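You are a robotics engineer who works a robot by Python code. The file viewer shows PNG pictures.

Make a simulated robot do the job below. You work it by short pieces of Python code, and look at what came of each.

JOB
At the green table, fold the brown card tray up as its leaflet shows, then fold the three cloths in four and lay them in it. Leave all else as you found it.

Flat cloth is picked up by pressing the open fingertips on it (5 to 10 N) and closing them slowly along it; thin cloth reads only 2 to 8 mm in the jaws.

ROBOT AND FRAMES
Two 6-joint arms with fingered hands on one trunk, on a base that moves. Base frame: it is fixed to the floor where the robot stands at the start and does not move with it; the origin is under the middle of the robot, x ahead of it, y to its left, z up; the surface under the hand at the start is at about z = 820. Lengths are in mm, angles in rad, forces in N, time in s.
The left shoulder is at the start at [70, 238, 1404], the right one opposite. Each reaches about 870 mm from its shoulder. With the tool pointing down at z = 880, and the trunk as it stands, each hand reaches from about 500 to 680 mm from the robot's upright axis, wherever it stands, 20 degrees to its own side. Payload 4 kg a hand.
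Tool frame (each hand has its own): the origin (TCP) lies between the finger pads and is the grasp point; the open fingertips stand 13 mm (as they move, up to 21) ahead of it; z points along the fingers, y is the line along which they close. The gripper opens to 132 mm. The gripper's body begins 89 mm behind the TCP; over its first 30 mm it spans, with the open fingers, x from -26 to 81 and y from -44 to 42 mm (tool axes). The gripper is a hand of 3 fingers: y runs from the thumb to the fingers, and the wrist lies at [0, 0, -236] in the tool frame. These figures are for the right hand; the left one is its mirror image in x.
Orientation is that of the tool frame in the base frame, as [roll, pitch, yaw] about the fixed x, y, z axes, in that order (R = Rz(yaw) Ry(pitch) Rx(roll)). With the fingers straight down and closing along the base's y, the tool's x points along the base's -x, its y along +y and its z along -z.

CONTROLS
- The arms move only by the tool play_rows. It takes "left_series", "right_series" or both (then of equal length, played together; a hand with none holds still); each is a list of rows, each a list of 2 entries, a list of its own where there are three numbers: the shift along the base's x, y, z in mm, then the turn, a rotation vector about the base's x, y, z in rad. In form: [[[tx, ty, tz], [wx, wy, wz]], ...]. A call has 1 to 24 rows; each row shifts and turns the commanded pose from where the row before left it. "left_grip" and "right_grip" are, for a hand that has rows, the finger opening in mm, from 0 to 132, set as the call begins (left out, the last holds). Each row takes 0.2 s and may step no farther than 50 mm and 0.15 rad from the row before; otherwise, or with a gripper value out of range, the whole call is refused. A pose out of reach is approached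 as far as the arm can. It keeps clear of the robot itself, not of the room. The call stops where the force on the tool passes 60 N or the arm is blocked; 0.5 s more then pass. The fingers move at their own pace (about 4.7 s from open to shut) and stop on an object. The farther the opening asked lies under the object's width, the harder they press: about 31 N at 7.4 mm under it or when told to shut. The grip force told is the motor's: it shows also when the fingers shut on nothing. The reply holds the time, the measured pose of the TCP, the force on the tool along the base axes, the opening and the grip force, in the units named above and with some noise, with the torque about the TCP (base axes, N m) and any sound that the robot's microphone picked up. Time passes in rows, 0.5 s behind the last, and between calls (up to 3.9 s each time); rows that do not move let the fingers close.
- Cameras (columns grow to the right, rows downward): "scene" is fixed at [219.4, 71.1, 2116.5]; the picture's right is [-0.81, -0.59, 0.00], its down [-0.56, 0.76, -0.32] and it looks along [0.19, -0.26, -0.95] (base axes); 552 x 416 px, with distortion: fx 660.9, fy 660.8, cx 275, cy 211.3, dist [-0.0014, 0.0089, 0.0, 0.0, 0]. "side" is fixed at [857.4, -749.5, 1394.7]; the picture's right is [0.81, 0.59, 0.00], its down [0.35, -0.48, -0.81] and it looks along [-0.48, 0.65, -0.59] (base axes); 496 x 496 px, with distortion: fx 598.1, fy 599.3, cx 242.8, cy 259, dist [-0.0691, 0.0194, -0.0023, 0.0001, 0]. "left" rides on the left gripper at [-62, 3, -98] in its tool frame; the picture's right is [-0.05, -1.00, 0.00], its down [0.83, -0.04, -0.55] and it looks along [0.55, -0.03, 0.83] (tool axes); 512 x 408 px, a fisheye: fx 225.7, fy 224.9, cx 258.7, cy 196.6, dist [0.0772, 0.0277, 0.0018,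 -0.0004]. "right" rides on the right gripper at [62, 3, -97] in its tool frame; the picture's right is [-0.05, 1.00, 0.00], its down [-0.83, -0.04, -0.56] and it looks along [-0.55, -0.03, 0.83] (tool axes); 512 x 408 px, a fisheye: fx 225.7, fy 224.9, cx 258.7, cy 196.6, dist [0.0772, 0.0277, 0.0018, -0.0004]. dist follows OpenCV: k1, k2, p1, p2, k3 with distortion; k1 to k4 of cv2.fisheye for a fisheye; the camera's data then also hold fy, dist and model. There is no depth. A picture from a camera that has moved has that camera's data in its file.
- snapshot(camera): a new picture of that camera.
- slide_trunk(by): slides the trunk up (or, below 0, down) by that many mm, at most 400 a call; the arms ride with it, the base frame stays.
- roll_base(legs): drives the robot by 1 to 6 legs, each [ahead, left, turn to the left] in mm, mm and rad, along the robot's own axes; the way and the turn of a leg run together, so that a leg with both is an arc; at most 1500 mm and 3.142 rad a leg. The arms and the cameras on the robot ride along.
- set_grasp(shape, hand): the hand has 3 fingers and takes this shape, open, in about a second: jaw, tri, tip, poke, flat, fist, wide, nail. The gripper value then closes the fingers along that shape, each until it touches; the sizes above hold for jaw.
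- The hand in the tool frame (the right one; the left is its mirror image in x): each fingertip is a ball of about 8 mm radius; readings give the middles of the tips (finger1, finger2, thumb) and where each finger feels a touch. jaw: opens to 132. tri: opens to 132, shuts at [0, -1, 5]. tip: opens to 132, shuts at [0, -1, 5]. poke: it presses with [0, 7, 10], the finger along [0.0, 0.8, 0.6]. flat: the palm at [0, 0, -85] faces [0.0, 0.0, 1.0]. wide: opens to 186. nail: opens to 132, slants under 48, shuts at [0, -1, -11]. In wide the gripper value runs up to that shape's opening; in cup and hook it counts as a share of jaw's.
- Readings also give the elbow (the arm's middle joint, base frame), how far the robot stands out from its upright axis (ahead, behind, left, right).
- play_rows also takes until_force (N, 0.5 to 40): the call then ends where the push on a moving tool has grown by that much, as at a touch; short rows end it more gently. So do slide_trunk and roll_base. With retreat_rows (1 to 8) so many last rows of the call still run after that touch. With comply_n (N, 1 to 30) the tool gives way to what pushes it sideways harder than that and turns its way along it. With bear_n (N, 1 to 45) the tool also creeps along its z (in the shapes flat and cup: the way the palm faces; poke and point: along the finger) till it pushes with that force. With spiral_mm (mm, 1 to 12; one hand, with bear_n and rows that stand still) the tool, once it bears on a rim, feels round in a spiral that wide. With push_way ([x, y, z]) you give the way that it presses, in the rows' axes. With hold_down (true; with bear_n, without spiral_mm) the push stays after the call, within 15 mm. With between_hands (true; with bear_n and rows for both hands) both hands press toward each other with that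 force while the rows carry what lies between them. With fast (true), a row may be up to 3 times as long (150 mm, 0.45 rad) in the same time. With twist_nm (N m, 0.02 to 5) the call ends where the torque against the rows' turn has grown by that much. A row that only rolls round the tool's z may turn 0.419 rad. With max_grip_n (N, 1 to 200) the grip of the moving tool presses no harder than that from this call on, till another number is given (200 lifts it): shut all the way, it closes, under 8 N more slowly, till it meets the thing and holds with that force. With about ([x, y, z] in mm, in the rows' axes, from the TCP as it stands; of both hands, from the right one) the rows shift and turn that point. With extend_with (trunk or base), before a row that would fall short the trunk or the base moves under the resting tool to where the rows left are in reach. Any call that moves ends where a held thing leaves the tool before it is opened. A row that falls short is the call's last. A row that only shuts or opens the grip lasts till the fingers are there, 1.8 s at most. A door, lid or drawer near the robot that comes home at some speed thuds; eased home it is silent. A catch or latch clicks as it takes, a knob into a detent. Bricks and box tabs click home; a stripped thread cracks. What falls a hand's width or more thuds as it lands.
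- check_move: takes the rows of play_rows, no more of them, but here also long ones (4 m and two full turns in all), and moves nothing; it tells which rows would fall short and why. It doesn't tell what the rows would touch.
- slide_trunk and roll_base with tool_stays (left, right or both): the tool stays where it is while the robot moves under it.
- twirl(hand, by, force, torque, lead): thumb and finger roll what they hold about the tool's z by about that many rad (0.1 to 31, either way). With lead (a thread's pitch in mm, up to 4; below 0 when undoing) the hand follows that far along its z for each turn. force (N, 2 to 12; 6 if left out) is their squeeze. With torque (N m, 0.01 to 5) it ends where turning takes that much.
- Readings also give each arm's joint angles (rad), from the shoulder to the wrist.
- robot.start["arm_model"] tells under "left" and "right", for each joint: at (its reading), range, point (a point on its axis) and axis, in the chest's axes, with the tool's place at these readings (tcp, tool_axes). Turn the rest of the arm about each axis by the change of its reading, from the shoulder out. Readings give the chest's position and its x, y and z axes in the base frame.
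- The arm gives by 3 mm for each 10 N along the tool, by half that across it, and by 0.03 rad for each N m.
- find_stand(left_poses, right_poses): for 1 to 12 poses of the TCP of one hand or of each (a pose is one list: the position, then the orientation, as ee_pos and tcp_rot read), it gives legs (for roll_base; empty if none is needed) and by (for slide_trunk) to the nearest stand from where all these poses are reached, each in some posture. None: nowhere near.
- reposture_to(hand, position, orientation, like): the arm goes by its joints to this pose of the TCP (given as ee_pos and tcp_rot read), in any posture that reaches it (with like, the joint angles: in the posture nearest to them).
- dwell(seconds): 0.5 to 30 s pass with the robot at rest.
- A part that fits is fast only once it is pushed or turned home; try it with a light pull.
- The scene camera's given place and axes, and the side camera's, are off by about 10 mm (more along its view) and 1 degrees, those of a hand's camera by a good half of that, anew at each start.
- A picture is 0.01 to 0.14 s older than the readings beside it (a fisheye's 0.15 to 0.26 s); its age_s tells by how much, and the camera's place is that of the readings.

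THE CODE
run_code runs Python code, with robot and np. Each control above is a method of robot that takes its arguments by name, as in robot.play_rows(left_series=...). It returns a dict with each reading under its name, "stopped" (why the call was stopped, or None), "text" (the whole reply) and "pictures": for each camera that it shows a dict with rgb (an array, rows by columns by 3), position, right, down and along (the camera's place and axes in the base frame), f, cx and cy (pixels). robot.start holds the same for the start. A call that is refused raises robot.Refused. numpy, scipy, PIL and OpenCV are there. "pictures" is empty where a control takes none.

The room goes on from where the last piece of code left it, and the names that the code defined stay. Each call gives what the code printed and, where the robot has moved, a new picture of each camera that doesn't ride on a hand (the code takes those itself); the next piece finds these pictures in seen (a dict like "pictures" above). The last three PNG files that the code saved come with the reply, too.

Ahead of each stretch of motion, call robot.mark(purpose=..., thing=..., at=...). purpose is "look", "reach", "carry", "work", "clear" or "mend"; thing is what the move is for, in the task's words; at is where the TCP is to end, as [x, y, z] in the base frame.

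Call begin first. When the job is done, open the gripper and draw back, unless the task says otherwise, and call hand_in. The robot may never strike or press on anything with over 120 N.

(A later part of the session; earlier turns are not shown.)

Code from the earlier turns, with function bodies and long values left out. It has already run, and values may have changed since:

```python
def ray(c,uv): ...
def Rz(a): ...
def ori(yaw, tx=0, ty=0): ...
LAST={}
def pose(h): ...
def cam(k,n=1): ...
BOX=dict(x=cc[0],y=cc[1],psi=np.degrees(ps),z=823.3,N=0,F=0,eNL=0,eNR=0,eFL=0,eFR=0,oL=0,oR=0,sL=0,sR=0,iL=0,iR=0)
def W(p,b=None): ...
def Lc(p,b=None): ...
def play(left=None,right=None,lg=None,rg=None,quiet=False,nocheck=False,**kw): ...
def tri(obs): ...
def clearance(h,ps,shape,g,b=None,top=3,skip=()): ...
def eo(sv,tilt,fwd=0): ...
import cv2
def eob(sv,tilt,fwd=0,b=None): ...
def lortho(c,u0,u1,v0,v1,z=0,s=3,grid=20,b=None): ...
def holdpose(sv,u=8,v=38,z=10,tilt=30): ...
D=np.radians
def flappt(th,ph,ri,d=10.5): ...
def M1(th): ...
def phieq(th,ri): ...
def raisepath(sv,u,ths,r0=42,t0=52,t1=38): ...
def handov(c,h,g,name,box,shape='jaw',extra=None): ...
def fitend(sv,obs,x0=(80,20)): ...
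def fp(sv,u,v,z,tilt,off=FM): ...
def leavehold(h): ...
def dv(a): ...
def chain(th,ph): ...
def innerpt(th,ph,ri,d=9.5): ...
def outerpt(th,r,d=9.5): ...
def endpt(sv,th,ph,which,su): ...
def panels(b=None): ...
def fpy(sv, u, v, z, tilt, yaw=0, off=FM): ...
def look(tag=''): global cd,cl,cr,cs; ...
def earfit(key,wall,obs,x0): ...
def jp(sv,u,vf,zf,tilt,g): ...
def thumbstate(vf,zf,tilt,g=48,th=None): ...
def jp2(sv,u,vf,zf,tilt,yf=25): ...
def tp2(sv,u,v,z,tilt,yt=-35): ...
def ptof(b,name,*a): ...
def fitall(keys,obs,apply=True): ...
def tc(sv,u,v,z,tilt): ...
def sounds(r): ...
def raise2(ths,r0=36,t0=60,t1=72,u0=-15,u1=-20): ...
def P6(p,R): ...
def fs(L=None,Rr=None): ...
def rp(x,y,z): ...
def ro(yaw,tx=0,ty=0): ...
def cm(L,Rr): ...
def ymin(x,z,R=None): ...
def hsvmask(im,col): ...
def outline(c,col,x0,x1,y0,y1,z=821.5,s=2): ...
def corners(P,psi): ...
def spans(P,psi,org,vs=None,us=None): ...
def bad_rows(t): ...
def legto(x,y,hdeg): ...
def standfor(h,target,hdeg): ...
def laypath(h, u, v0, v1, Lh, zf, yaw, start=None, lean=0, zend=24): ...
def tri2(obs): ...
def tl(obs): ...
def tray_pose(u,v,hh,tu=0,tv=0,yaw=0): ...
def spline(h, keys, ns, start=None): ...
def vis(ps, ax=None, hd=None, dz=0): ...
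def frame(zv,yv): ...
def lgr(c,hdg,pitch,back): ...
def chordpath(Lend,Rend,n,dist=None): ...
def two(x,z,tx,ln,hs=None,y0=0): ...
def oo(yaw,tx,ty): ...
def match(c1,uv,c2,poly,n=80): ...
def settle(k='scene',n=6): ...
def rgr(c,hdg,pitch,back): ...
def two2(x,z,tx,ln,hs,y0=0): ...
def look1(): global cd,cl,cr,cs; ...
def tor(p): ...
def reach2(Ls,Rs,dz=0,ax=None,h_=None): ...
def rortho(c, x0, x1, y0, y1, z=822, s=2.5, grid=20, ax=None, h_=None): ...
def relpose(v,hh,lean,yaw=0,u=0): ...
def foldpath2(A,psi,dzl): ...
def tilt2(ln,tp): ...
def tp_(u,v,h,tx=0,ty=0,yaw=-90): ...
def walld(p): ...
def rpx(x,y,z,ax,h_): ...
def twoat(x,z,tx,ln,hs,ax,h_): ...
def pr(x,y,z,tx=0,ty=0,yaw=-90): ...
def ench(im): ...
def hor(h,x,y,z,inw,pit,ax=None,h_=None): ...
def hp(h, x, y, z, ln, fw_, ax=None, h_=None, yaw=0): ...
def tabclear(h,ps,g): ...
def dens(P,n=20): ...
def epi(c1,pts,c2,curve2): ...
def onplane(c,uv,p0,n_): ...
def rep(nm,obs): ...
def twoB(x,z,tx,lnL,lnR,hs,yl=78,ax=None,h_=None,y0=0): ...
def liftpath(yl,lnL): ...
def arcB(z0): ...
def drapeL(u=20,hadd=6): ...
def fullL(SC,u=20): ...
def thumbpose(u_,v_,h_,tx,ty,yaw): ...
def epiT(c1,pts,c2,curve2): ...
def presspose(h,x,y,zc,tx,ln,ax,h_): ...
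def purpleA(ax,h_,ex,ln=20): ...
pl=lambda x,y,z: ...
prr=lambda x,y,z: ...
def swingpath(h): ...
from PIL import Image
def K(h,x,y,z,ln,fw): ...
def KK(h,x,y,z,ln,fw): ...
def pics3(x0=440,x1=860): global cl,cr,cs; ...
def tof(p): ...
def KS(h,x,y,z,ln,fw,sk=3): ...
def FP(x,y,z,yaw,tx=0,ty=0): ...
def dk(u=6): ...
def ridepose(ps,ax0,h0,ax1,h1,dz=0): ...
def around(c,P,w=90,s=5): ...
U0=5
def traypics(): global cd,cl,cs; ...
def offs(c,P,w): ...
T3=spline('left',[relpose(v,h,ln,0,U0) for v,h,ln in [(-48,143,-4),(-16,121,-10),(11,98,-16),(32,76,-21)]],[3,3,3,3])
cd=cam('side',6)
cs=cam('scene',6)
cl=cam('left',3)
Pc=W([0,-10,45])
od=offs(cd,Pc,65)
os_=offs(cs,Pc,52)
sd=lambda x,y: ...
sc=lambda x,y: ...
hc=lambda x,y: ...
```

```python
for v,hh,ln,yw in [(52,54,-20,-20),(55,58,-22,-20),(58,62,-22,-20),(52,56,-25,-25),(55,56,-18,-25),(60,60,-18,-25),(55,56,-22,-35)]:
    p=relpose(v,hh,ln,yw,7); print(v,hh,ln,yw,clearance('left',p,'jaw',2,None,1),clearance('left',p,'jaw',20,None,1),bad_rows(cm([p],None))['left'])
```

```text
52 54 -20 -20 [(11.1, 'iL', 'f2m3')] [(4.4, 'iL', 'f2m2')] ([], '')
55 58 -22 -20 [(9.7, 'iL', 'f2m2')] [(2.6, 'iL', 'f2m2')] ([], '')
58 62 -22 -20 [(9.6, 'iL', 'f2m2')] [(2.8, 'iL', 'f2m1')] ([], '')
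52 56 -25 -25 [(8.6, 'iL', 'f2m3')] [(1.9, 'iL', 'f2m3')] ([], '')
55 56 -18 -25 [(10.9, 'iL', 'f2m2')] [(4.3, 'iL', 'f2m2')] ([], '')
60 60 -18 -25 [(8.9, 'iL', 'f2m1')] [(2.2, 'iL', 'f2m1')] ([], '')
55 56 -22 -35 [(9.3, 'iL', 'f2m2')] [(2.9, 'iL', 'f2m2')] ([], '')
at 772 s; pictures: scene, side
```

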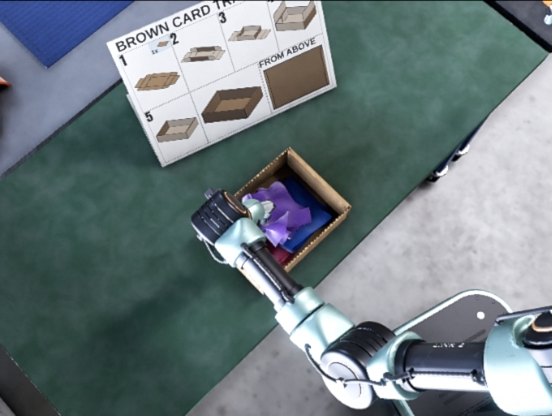

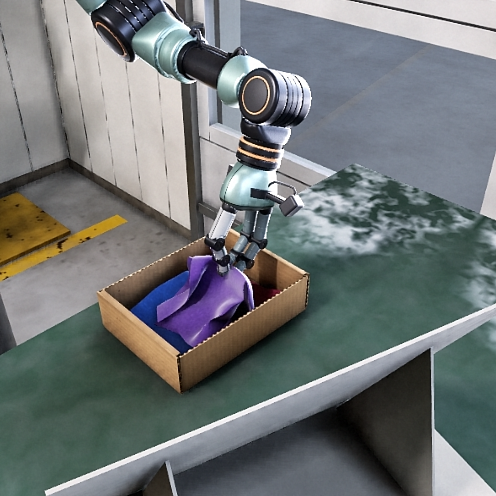

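```python
T4=spline('left',[relpose(v,h,ln,-5,U0) for v,h,ln in [(47,68,-22),(57,58,-20)]],[2,3])
print([clearance('left',p,'jaw',2,None,1)[0][0] for p in T4],clearance('left',T4[-1],'jaw',18,None,1))
r=play(T4,None,until_force=4)
print(Lc(pose('left')[0]))
def zoom3(Pc=None):
    global cd,cs,cl,od,os_
    Pc=W([0,5,35]) if Pc is None else Pc
    cd=cam('side',6); cs=cam('scene',6); cl=cam('left',3)
    Image.fromarray(around(cd,Pc,65,8)).save('a.png'); Image.fromarray(around(cs,Pc,52,10)).save('b.png')
    Image.fromarray(cv2.resize(cl['rgb'][20:290,130:400].astype(np.uint8),None,fx=4,fy=4,interpolation=cv2.INTER_CUBIC)).save('c.png')
    od=offs(cd,Pc,65); os_=offs(cs,Pc,52)
hc=lambda x,y:(130+(x+.5)/4-.5,20+(y+.5)/4-.5)
zoom3()
```

```text
[33.5, 23.4, 18.6, 13.8, 10.6] [(4.1, 'iL', 'f2m2')]
t 773.8 stopped: None
  left [ 459.3 -199.6  881.5] [-2.787  0.03   2.88 ] F [ 0.1 -0.8  0. ] T [ 0.1   0.03 -0.02] gap 1.0 14.6
  > left joints allow a turn about the tool's z of: [4.363, -1.396]
[ 5.144 57.481 58.2  ]
at 774 s; pictures: scene, side, a.png, b.png, c.png
```

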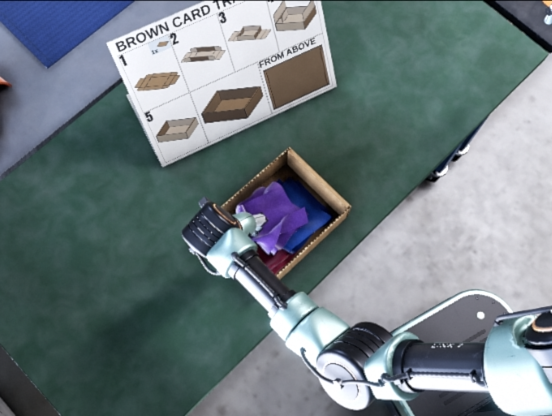

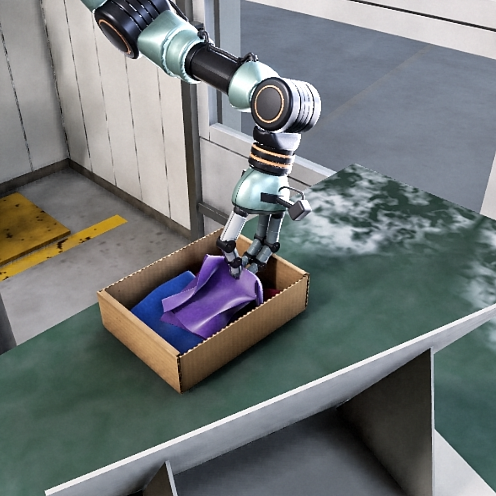

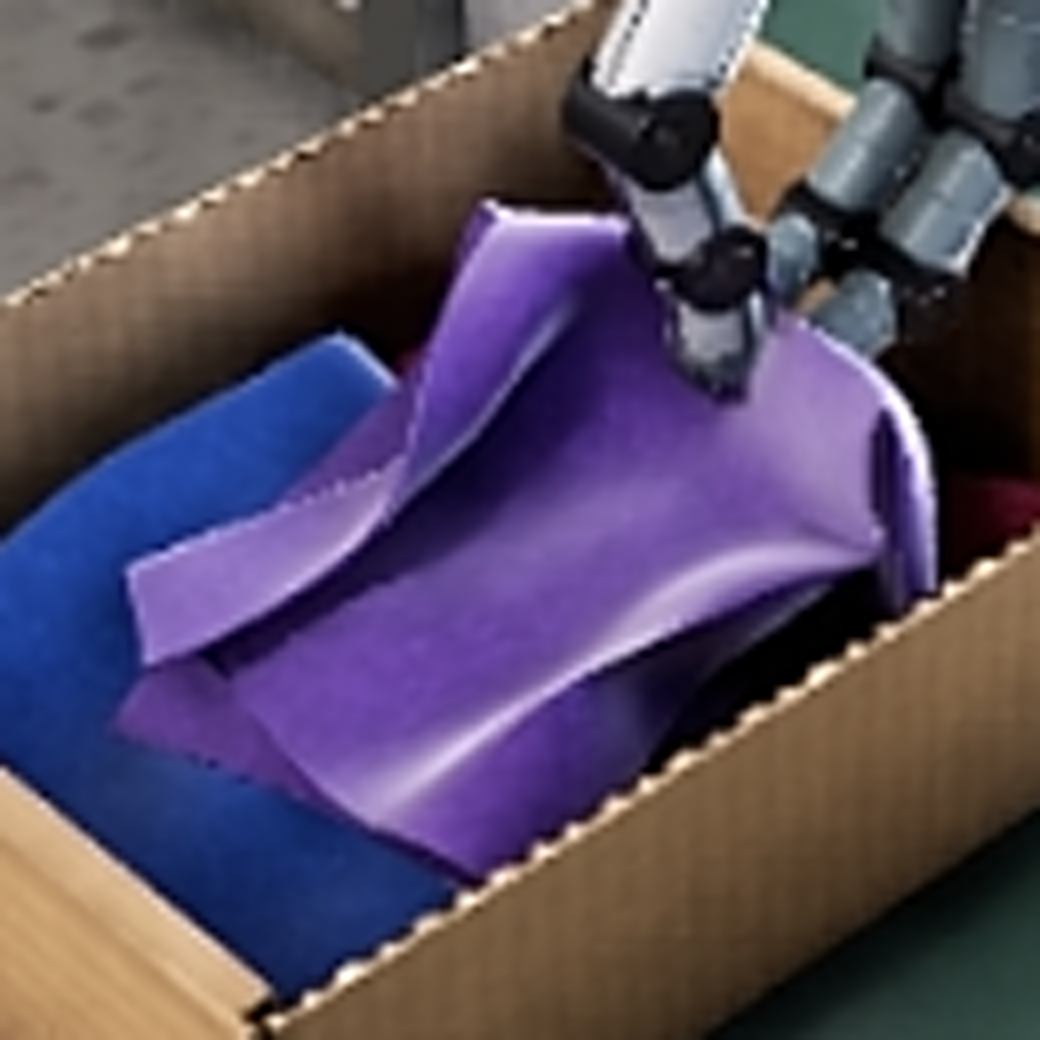

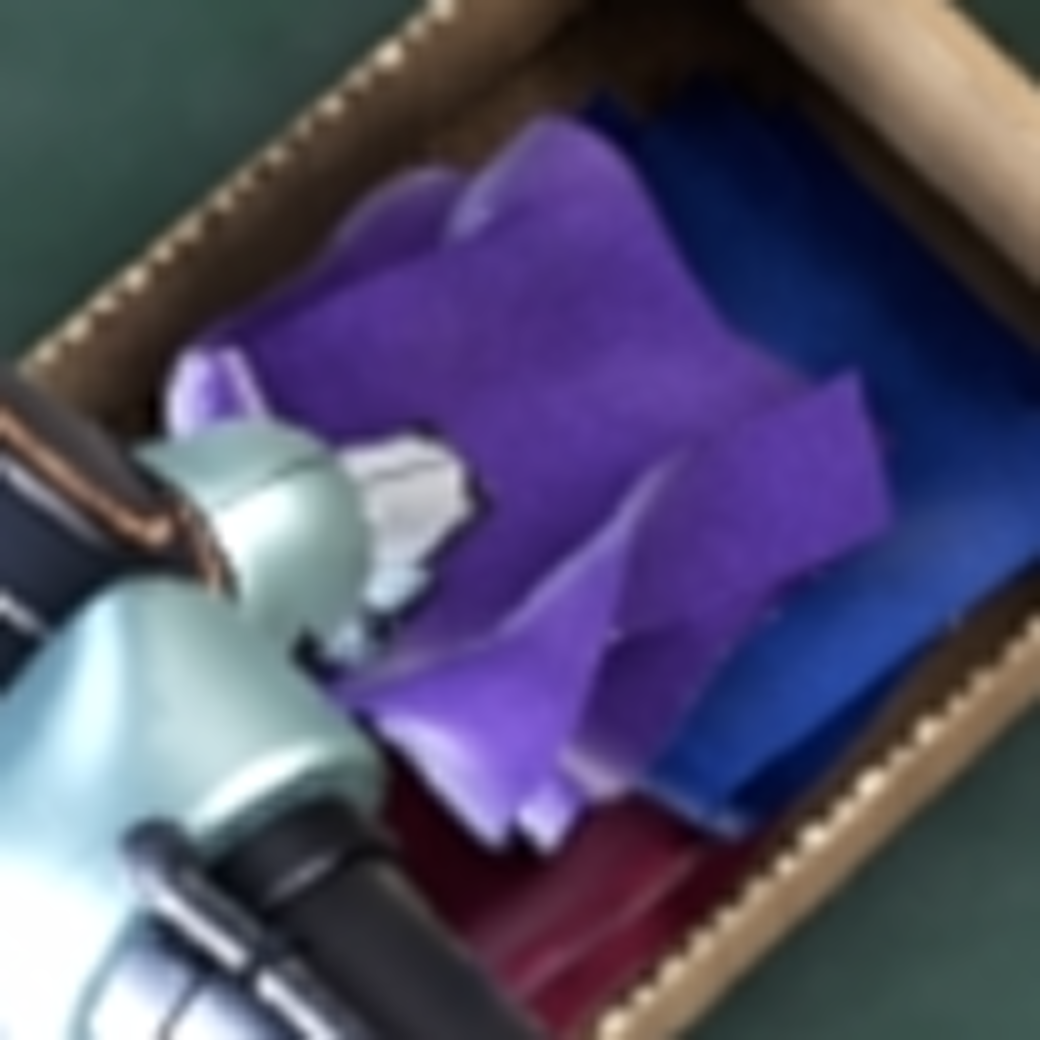

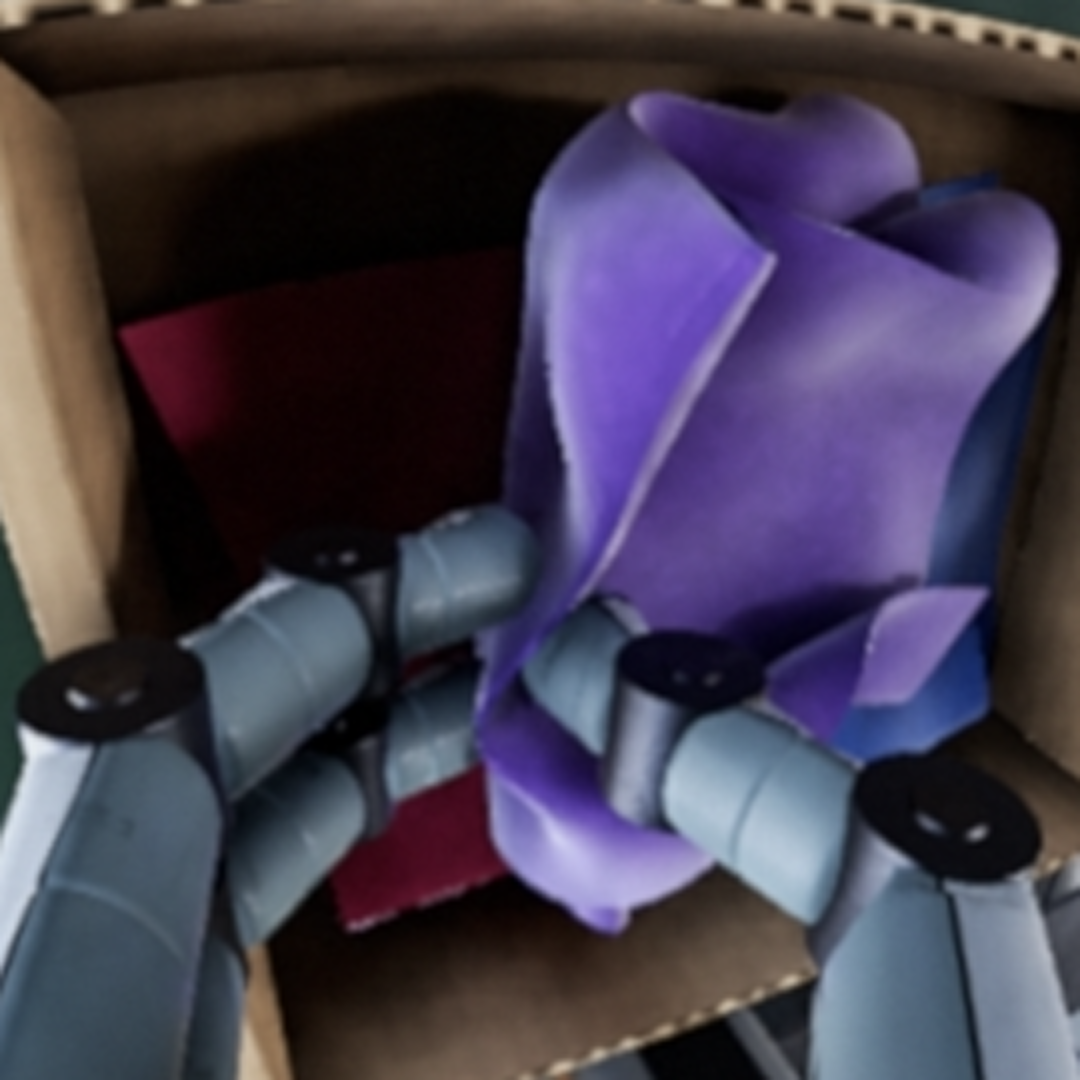

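```python
T5=[relpose(v,h,ln,-5,U0) for v,h,ln in [(57,58,-20),(58,58,-18),(60,58,-15),(63,59,-11),(67,60,-7),(71,62,-4),(75,67,-2),(77,80,-2),(77,102,-2),(74,130,-2),(68,160,-2)]]
cc=[clearance('left',p,'jaw',20,None,1)[0][0] for p in T5]; print(cc,bad_rows(cm(T5,None)))
if min(cc)>2.5:
    robot.mark(purpose='clear',thing='purple cloth in the tray',at=[float(a) for a in T5[-1][0]])
    r=play(T5,None,lg=20)
    zoom3()
```

```text
[3.4, 4.1, 3.8, 3.8, 2.4, 2.8, 4.2, 10.8, 28.2, 55.3, 85.8] {'left': ([], ''), 'right': ([], '')}
at 774 s; pictures: scene, side
```

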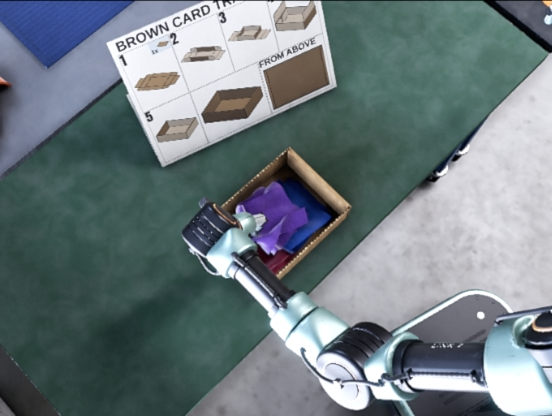

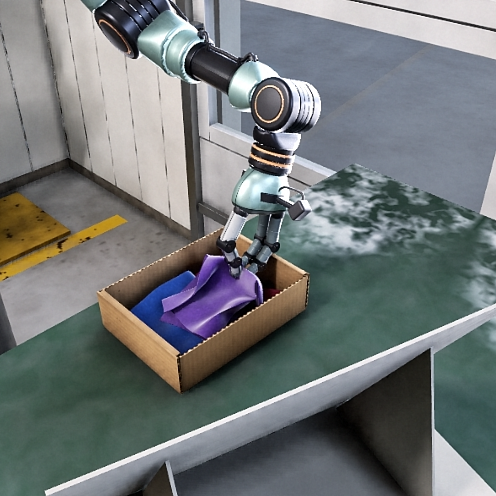

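```python
T5=[relpose(v,h,ln,-5,U0) for v,h,ln in [(57,58,-19),(58,58,-17),(59.5,58,-14),(62,59,-11),(65,60,-7),(69,62,-4),(73,67,-2),(75,80,-2),(75,102,-2),(72,130,-2),(66,160,-2)]]
cc=[clearance('left',p,'jaw',20,None,1)[0][0] for p in T5]; print(cc,bad_rows(cm(T5,None)))
if min(cc)>3:
    robot.mark(purpose='clear',thing='purple cloth in the tray',at=[float(a) for a in T5[-1][0]])
    r=play(T5,None,lg=20)
    zoom3()
```

```text
[4.2, 4.5, 4.7, 4.7, 4.1, 4.0, 5.9, 12.5, 29.1, 56.0, 86.4] {'left': ([], ''), 'right': ([], '')}
t 776.8 stopped: None
  left [ 460.6 -190.8  982.9] [-3.107  0.003  2.88 ] F [ 0.1 -0.5  0. ] T [ 0.08  0.03 -0.01] gap 20.4 0.0
  > left joints allow a turn about the tool's z of: [4.712, -1.222]
at 777 s; pictures: scene, side, a.png, b.png, c.png
```

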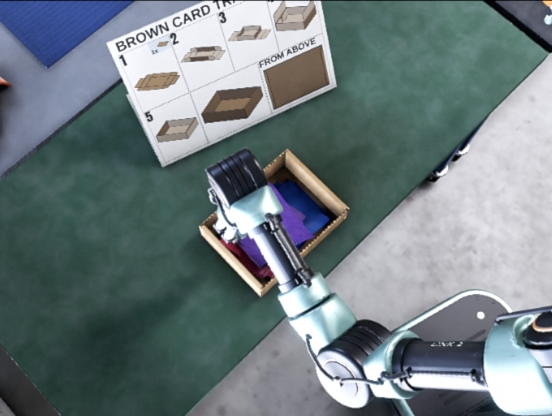

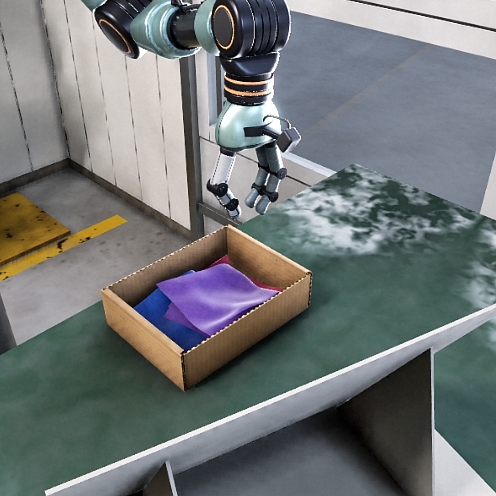

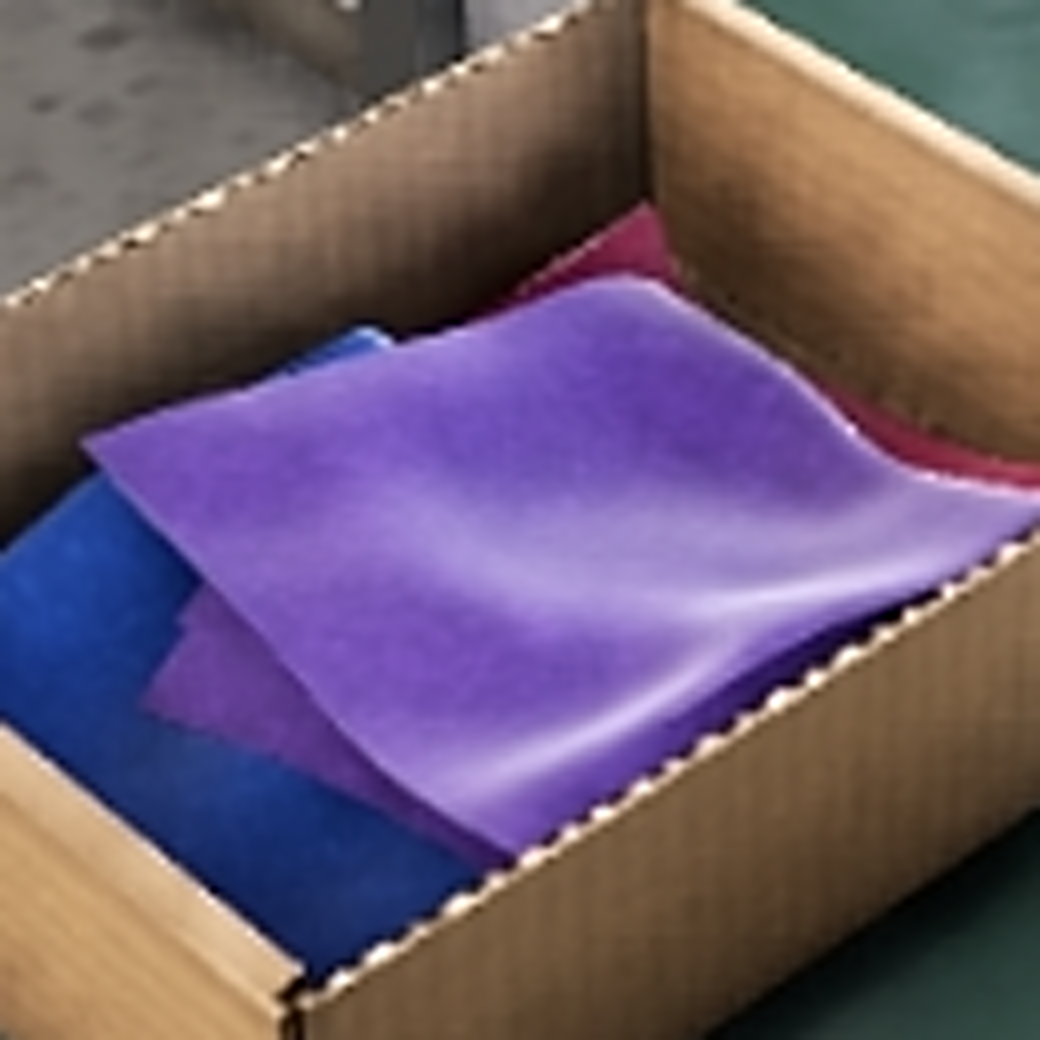

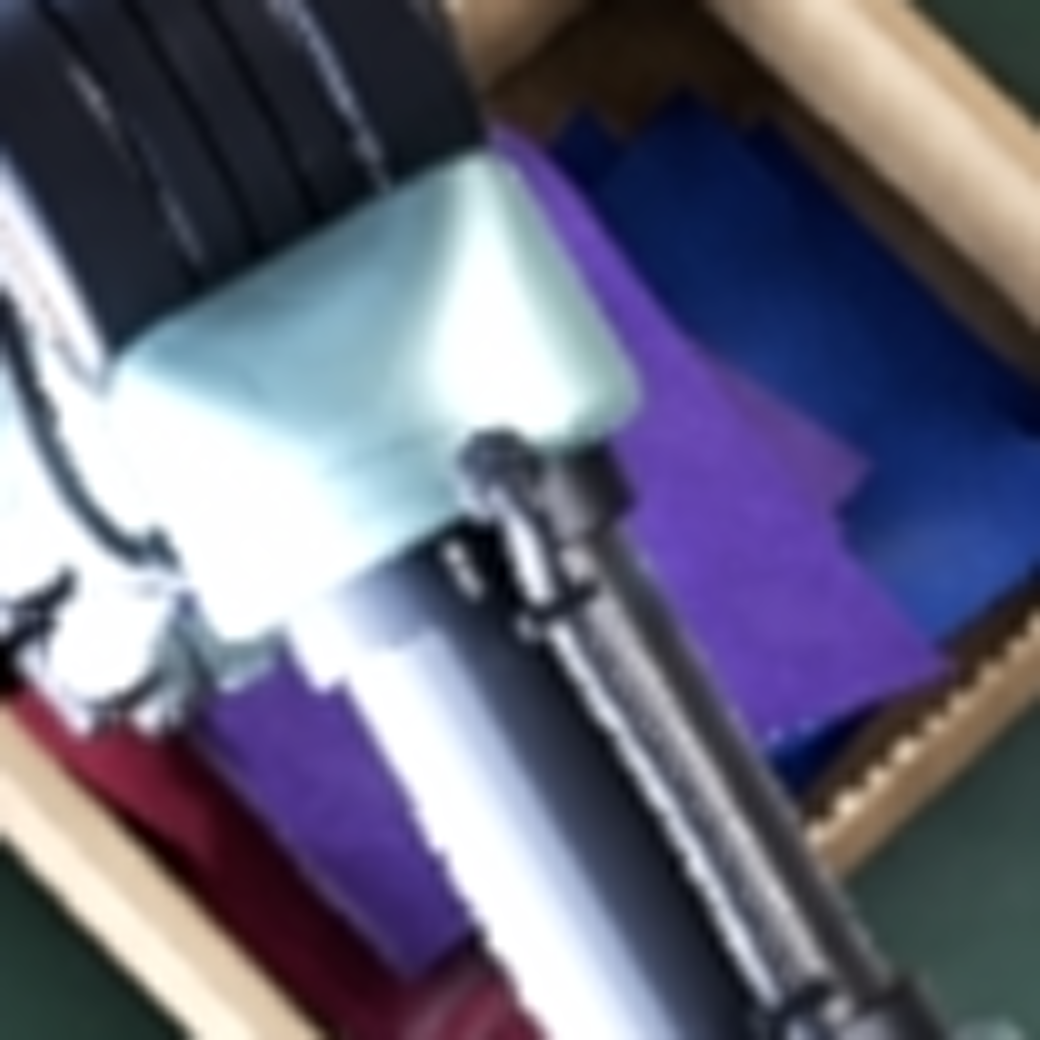

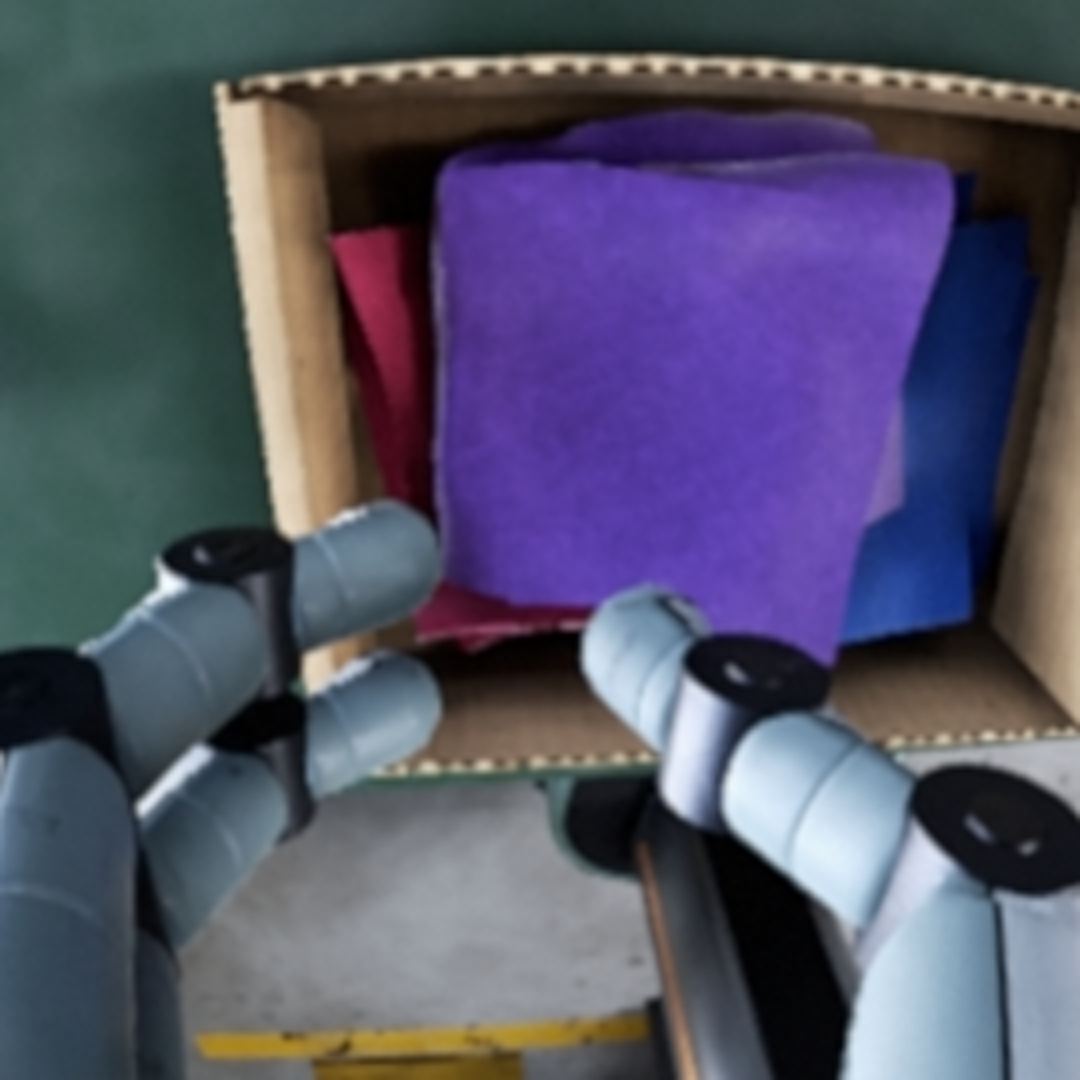

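```python
for nm,o in [('top near corner',[(cd,sd(80,442)),(cs,sc(952,662))]),('under near corner',[(cd,sd(141,710)),(cs,sc(876,465)),(cl,hc(905,505))]),
  ('fold near end',[(cd,sd(625,275)),(cs,sc(408,978)),(cl,hc(445,585))]),('top tube end',[(cs,sc(505,128)),(cl,hc(945,168))])]:
    t=tri2(o); print(nm,Lc(t[0]).round(0),t[1])
a=lortho(cl,-110,110,-130,130,22,3.6); b=lortho(cd,-110,110,-130,130,22,3.6)
Image.fromarray(np.hstack([a,b])).save('a.png')
g=np.clip(cd['rgb'],0,255).astype(np.uint8)
Image.fromarray(cv2.resize(g[262:345,145:228],None,fx=12,fy=12,interpolation=cv2.INTER_LANCZOS4)).save('b.png')
```

```text
top near corner [-78. -36.  33.] [array([0.2, 0. ]), array([ 0.2, -0. ])]
under near corner [-33. -60.  11.] [array([-0.3, -0.1]), array([-0.1, -0. ]), array([-0.1, -0.1])]
fold near end [-50.  83.  24.] [array([4. , 0.4]), array([2.1, 0. ]), array([1.3, 1.4])]
top tube end [ 68. -52.  26.] [array([-0. ,  0.4]), array([ 0.7, -0.4])]
at 777 s; pictures: a.png, b.png
```

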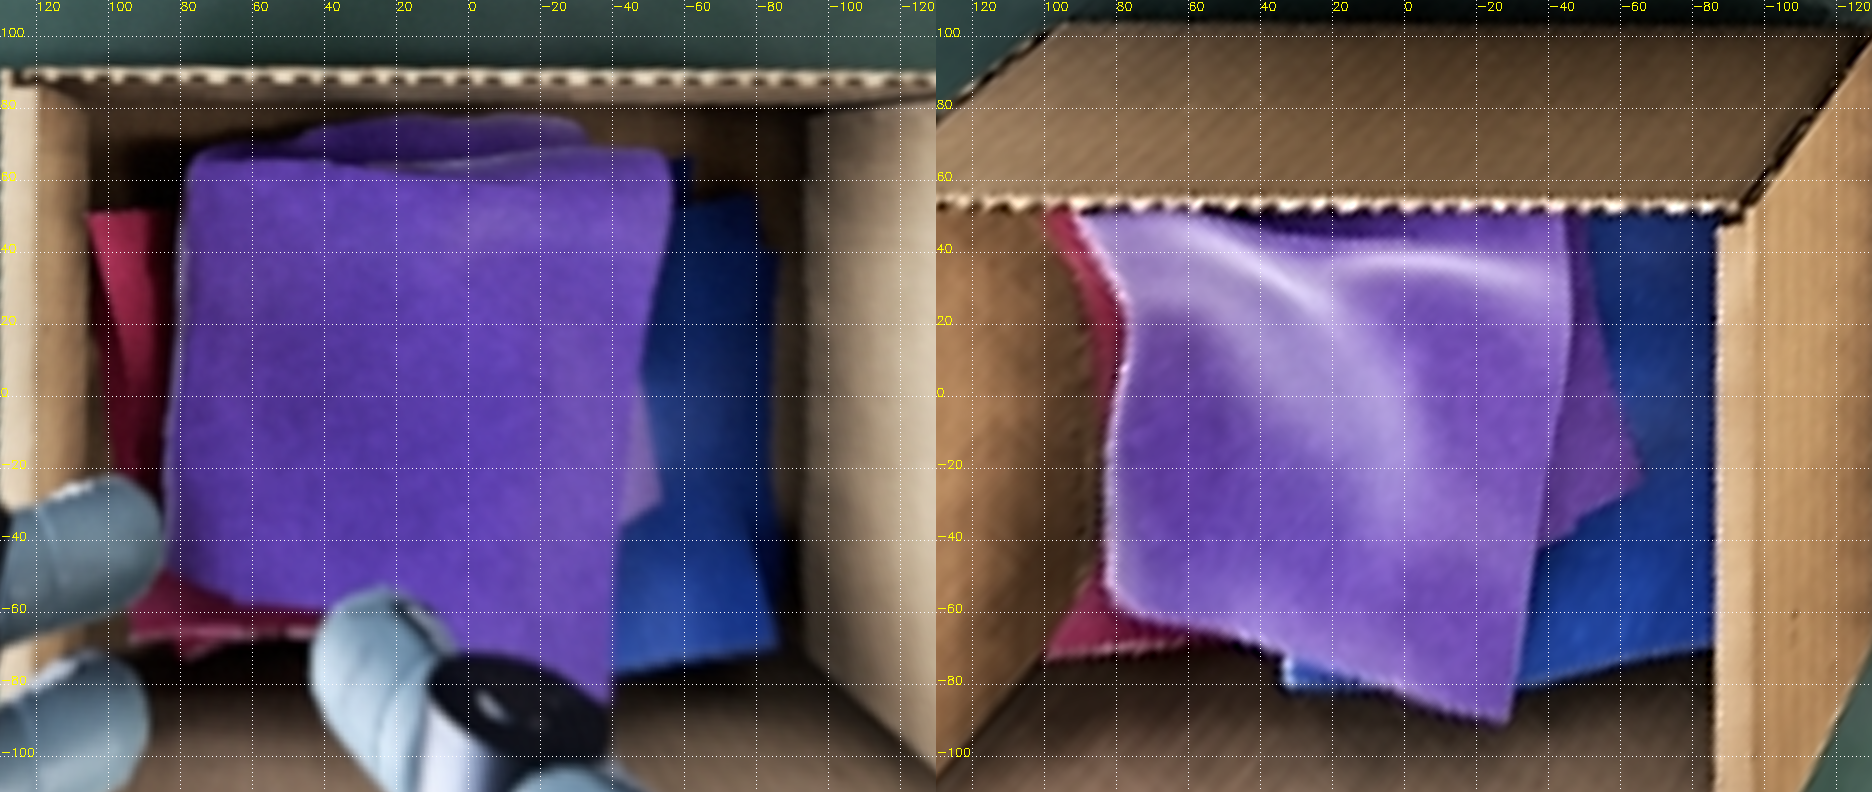

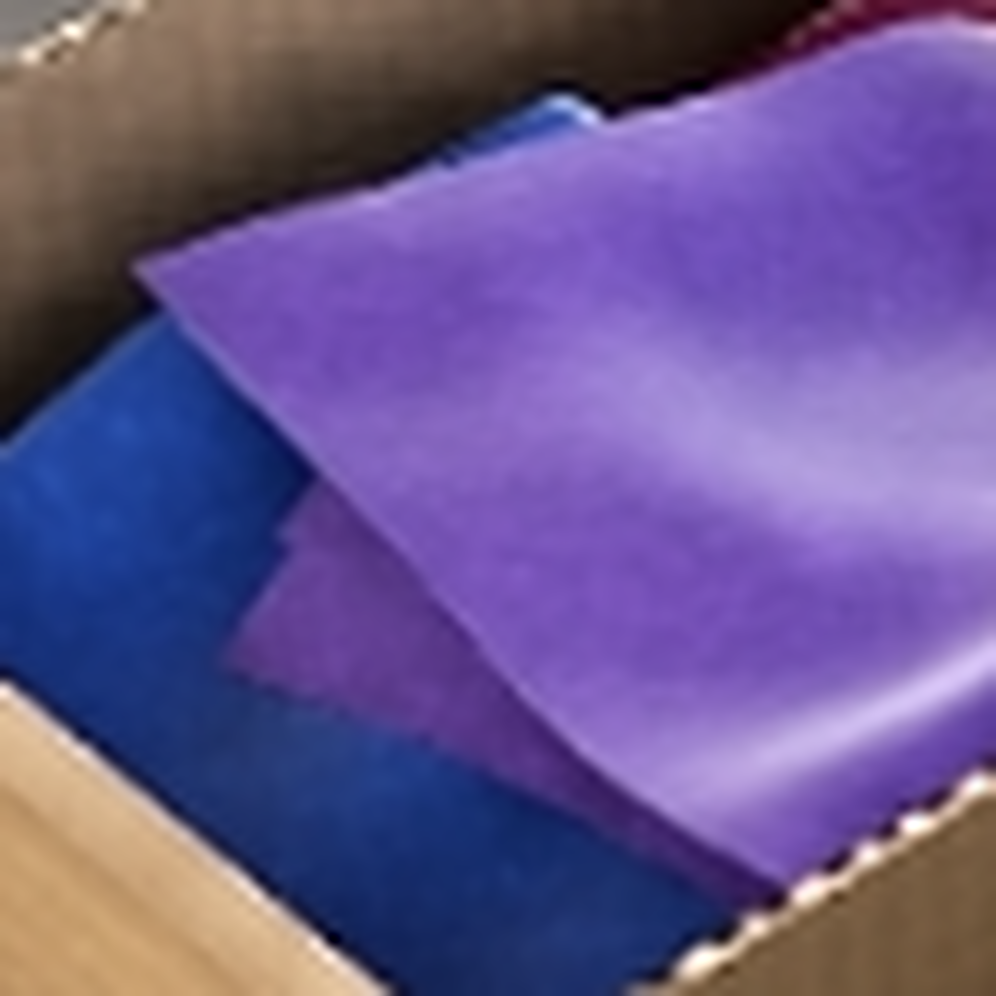

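```python
a=lortho(cl,-110,110,-140,140,62,3.2); b=lortho(cd,-110,110,-140,140,62,3.2)
Image.fromarray(np.hstack([a,b])).save('a.png')
g=np.clip(cl['rgb'],0,255).astype(np.uint8)
Image.fromarray(cv2.resize(g[25:125,220:400],None,fx=8,fy=8,interpolation=cv2.INTER_LANCZOS4)).save('b.png')
print(Lc(cl['position']))
```

```text
[ 67.347  68.646 261.975]
at 777 s; pictures: a.png, b.png
```

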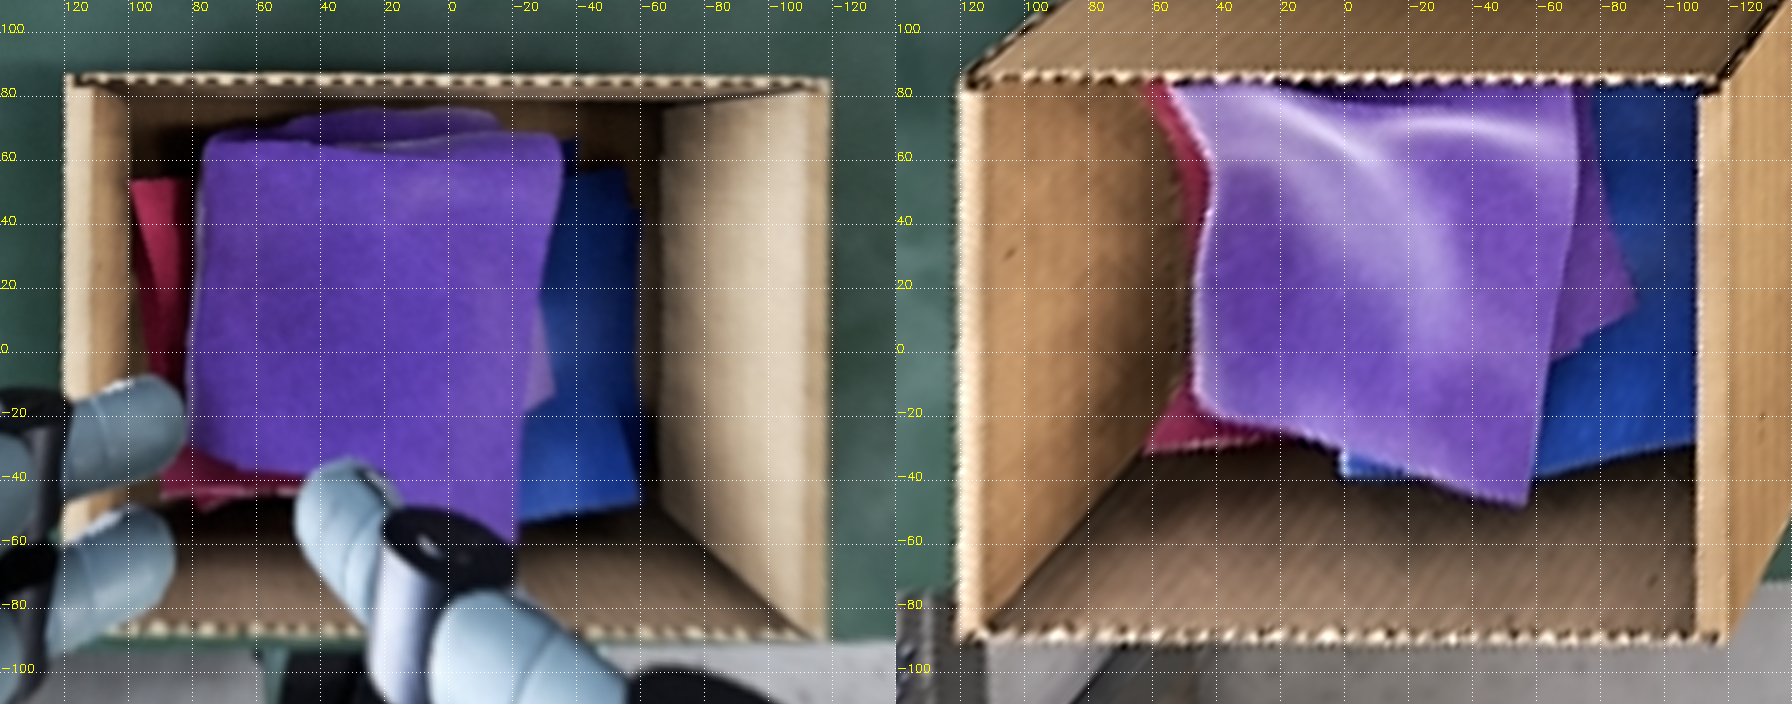

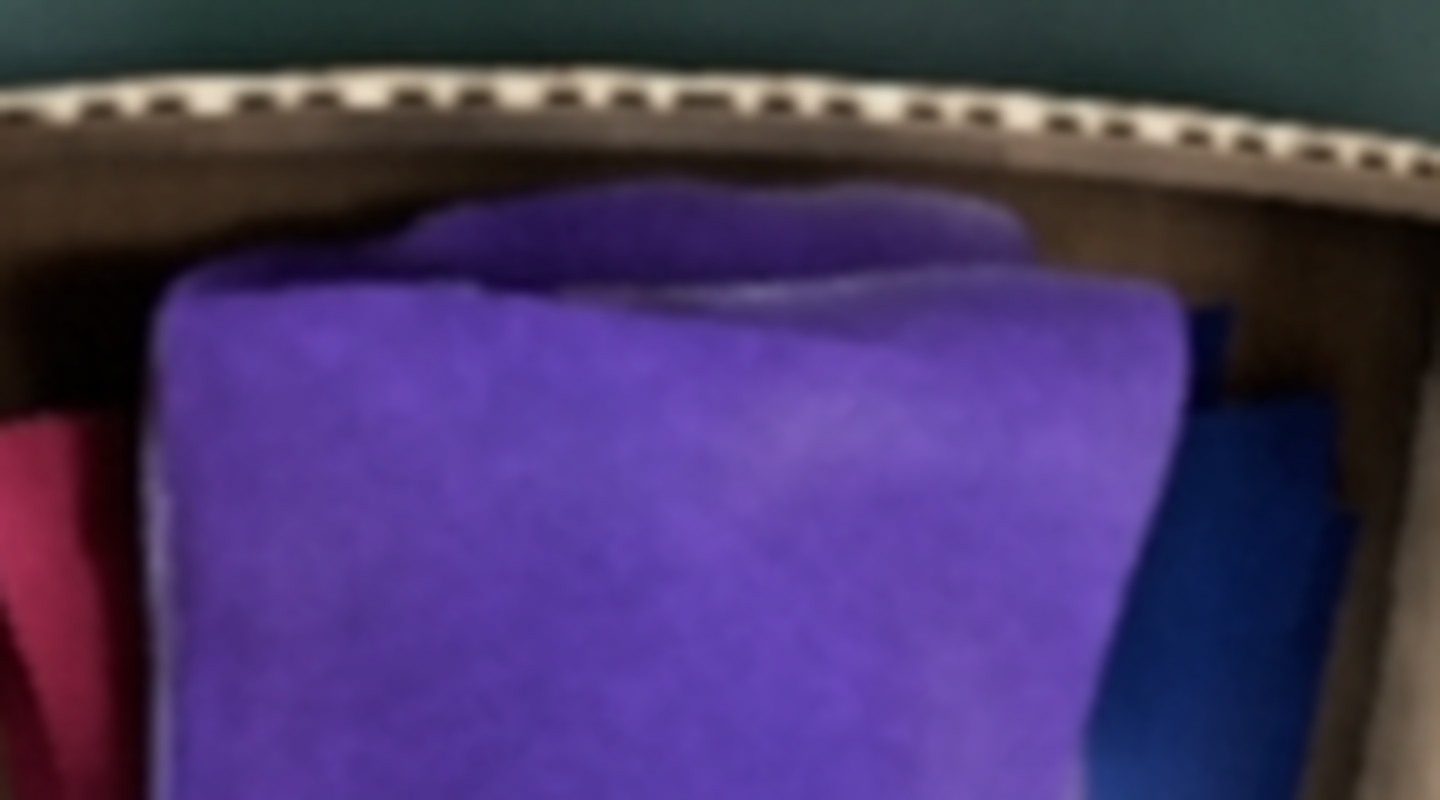

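```python
def epiL(c1,pts,c2,curve2):
    C2=dens(curve2); d2=ray(c2,C2); out=[]
    for uv in pts:
        d1=ray(c1,[uv])[0]; b=c2['position']-c1['position']; n_=np.cross(d1,d2); e=(n_@b)/np.linalg.norm(n_,axis=1)
        idx=[i for i in range(len(e)-1) if e[i]*e[i+1]<=0] or [int(np.argmin(abs(e)))]
        out.append([(Lc(tri([(c1,uv),(c2,C2[i])])).round(0),round(float(e[i]),1)) for i in idx])
    return out
cur=[hc(*p) for p in [(832,680),(838,650),(850,595),(865,525),(885,445),(905,370),(925,295),(945,235),(952,200),(950,170)]]
for o in epiL(cd,[sd(*p) for p in [(140,512),(200,578),(250,632),(300,685),(335,730),(370,768),(440,818),(510,856)]],cl,cur): print(o)
# fold edge (left)
cur=[hc(*p) for p in [(445,585),(440,520),(437,440),(438,360),(437,280),(440,200),(445,165)]]
for o in epiL(cd,[sd(*p) for p in [(660,285),(730,330),(800,375),(850,428),(910,468),(980,483),(1035,492)]],cl,cur): print('fold',o)
```

```text
[(array([-59., -38.,  29.]), 0.3)]
[(array([-39., -40.,  26.]), 0.1)]
[(array([-23., -42.,  25.]), 0.2)]
[(array([ -6., -44.,  24.]), 0.2)]
[(array([  6., -46.,  23.]), 0.5)]
[(array([ 18., -48.,  23.]), 0.3)]
[(array([ 39., -50.,  27.]), 0.0)]
[(array([ 58., -51.,  31.]), 0.3)]
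fold [(array([-51.,  84.,  21.]), -1.1)]
fold [(array([-32.,  84.,  20.]), 0.8)]
fold [(array([-11.,  83.,  21.]), 0.0)]
fold [(array([ 2., 83., 17.]), 0.6)]
fold [(array([20., 81., 18.]), 0.2)]
fold [(array([39., 80., 26.]), 0.6)]
fold [(array([55., 77., 35.]), 0.1)]
at 777 s; pictures: none, as the robot has not moved
```

```python
BOX0=dict(BOX)
print(LAST['left_fingertips'])
tt=np.array(LAST['left_fingertips'][2],float)
def thp(u,v,hb,ln=15,tx=0):
    R=Rz(D(BOX['psi']))@ori(0,tx,ln); return (W([u,v,hb+8])-R@tt,R)
for u,tx in((33,0),(55,0),(60,0),(60,10),(64,12)):
    p=thp(u,-39,19,14,tx); print(u,tx,Lc(p[0]).round(0),clearance('left',p,'jaw',20,None,3),[Lc(p[0]+p[1]@np.array(t)).round(0) for t in LAST['left_fingertips']])
S1=spline('left',[thp(16,15,115,4,3),thp(28,-32,58,12,8),thp(31,-39,30,14,8),thp(32,-39,20,14,8)],[3,3,2,2])
S2=[thp(u,-39,19,14,8+(u-32)/10) for u in (35,40,45,50,55,59)]
print(bad_rows(cm(S1+S2,None)),[clearance('left',p,'jaw',20,None,1)[0][0] for p in S1+S2])
```

```text
[[-12.3, 18.3, 5.1], [12.4, 18.6, 4.8], [-0.3, -19.1, 3.7]]
33 0 [ 33. -21.  35.] [(16.5, 'base', 'thd0'), (21.3, 'table', 'thd0'), (29.2, 'iR', 'thp0')] [array([45., -2., 35.]), array([20., -2., 35.]), array([ 33., -39.,  27.])]
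55 0 [ 55. -21.  35.] [(12.9, 'F', 'f1m0'), (16.5, 'base', 'thd0'), (21.3, 'table', 'thd0')] [array([67., -2., 35.]), array([42., -2., 35.]), array([ 55., -39.,  27.])]
60 0 [ 60. -21.  35.] [(7.9, 'F', 'f1m0'), (16.5, 'base', 'thd0'), (21.3, 'table', 'thd0')] [array([72., -2., 35.]), array([47., -2., 35.]), array([ 60., -39.,  27.])]
60 10 [ 59. -21.  35.] [(10.0, 'F', 'f1d0'), (16.5, 'base', 'thd0'), (21.3, 'table', 'thd0')] [array([71., -3., 37.]), array([47., -2., 33.]), array([ 60., -39.,  27.])]
64 12 [ 62. -21.  35.] [(6.2, 'F', 'f1d0'), (16.5, 'base', 'thd0'), (21.3, 'table', 'thd0')] [array([75., -3., 37.]), array([51., -2., 32.]), array([ 64., -39.,  27.])]
{'left': ([], ''), 'right': ([], '')} [82.0, 77.8, 76.3, 65.8, 52.3, 44.6, 40.3, 27.5, 21.9, 17.5, 16.5, 16.5, 16.5, 16.5, 15.0, 11.1]
at 777 s; pictures: scene, side
```

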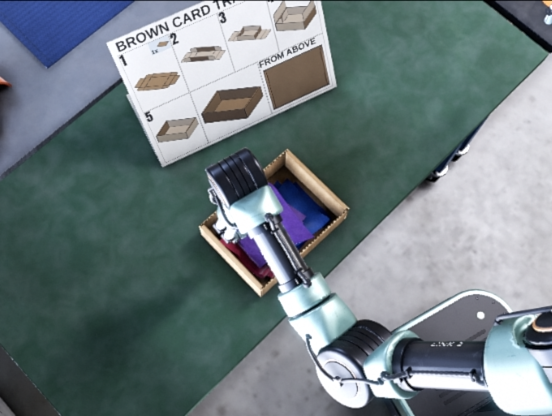

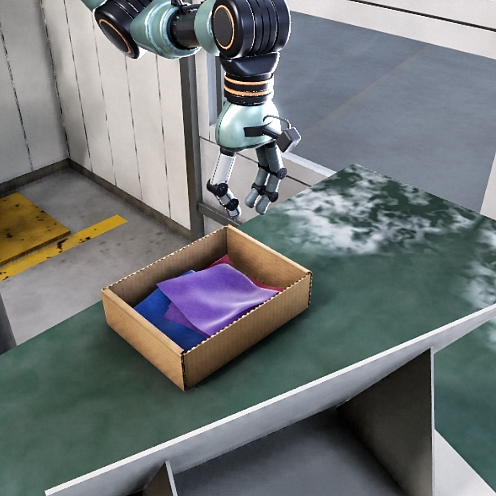

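```python
robot.mark(purpose='mend',thing='top layer of the purple cloth',at=[float(a) for a in S2[-1][0]])
r=play(S1+S2[:4],None)
print(Lc(pose('left')[0]))
zoom3()
```

```text
t 780.0 stopped: None
  left [ 488.2 -285.2  858.1] [2.901 0.162 2.95 ] F [-0.4 -0.3  0.5] T [0.07 0.01 0.01] gap 20.4 0.1
  > left joints allow a turn about the tool's z of: [4.712, -1.047]
[ 48.544 -21.76   34.8  ]
at 780 s; pictures: scene, side, a.png, b.png, c.png
```

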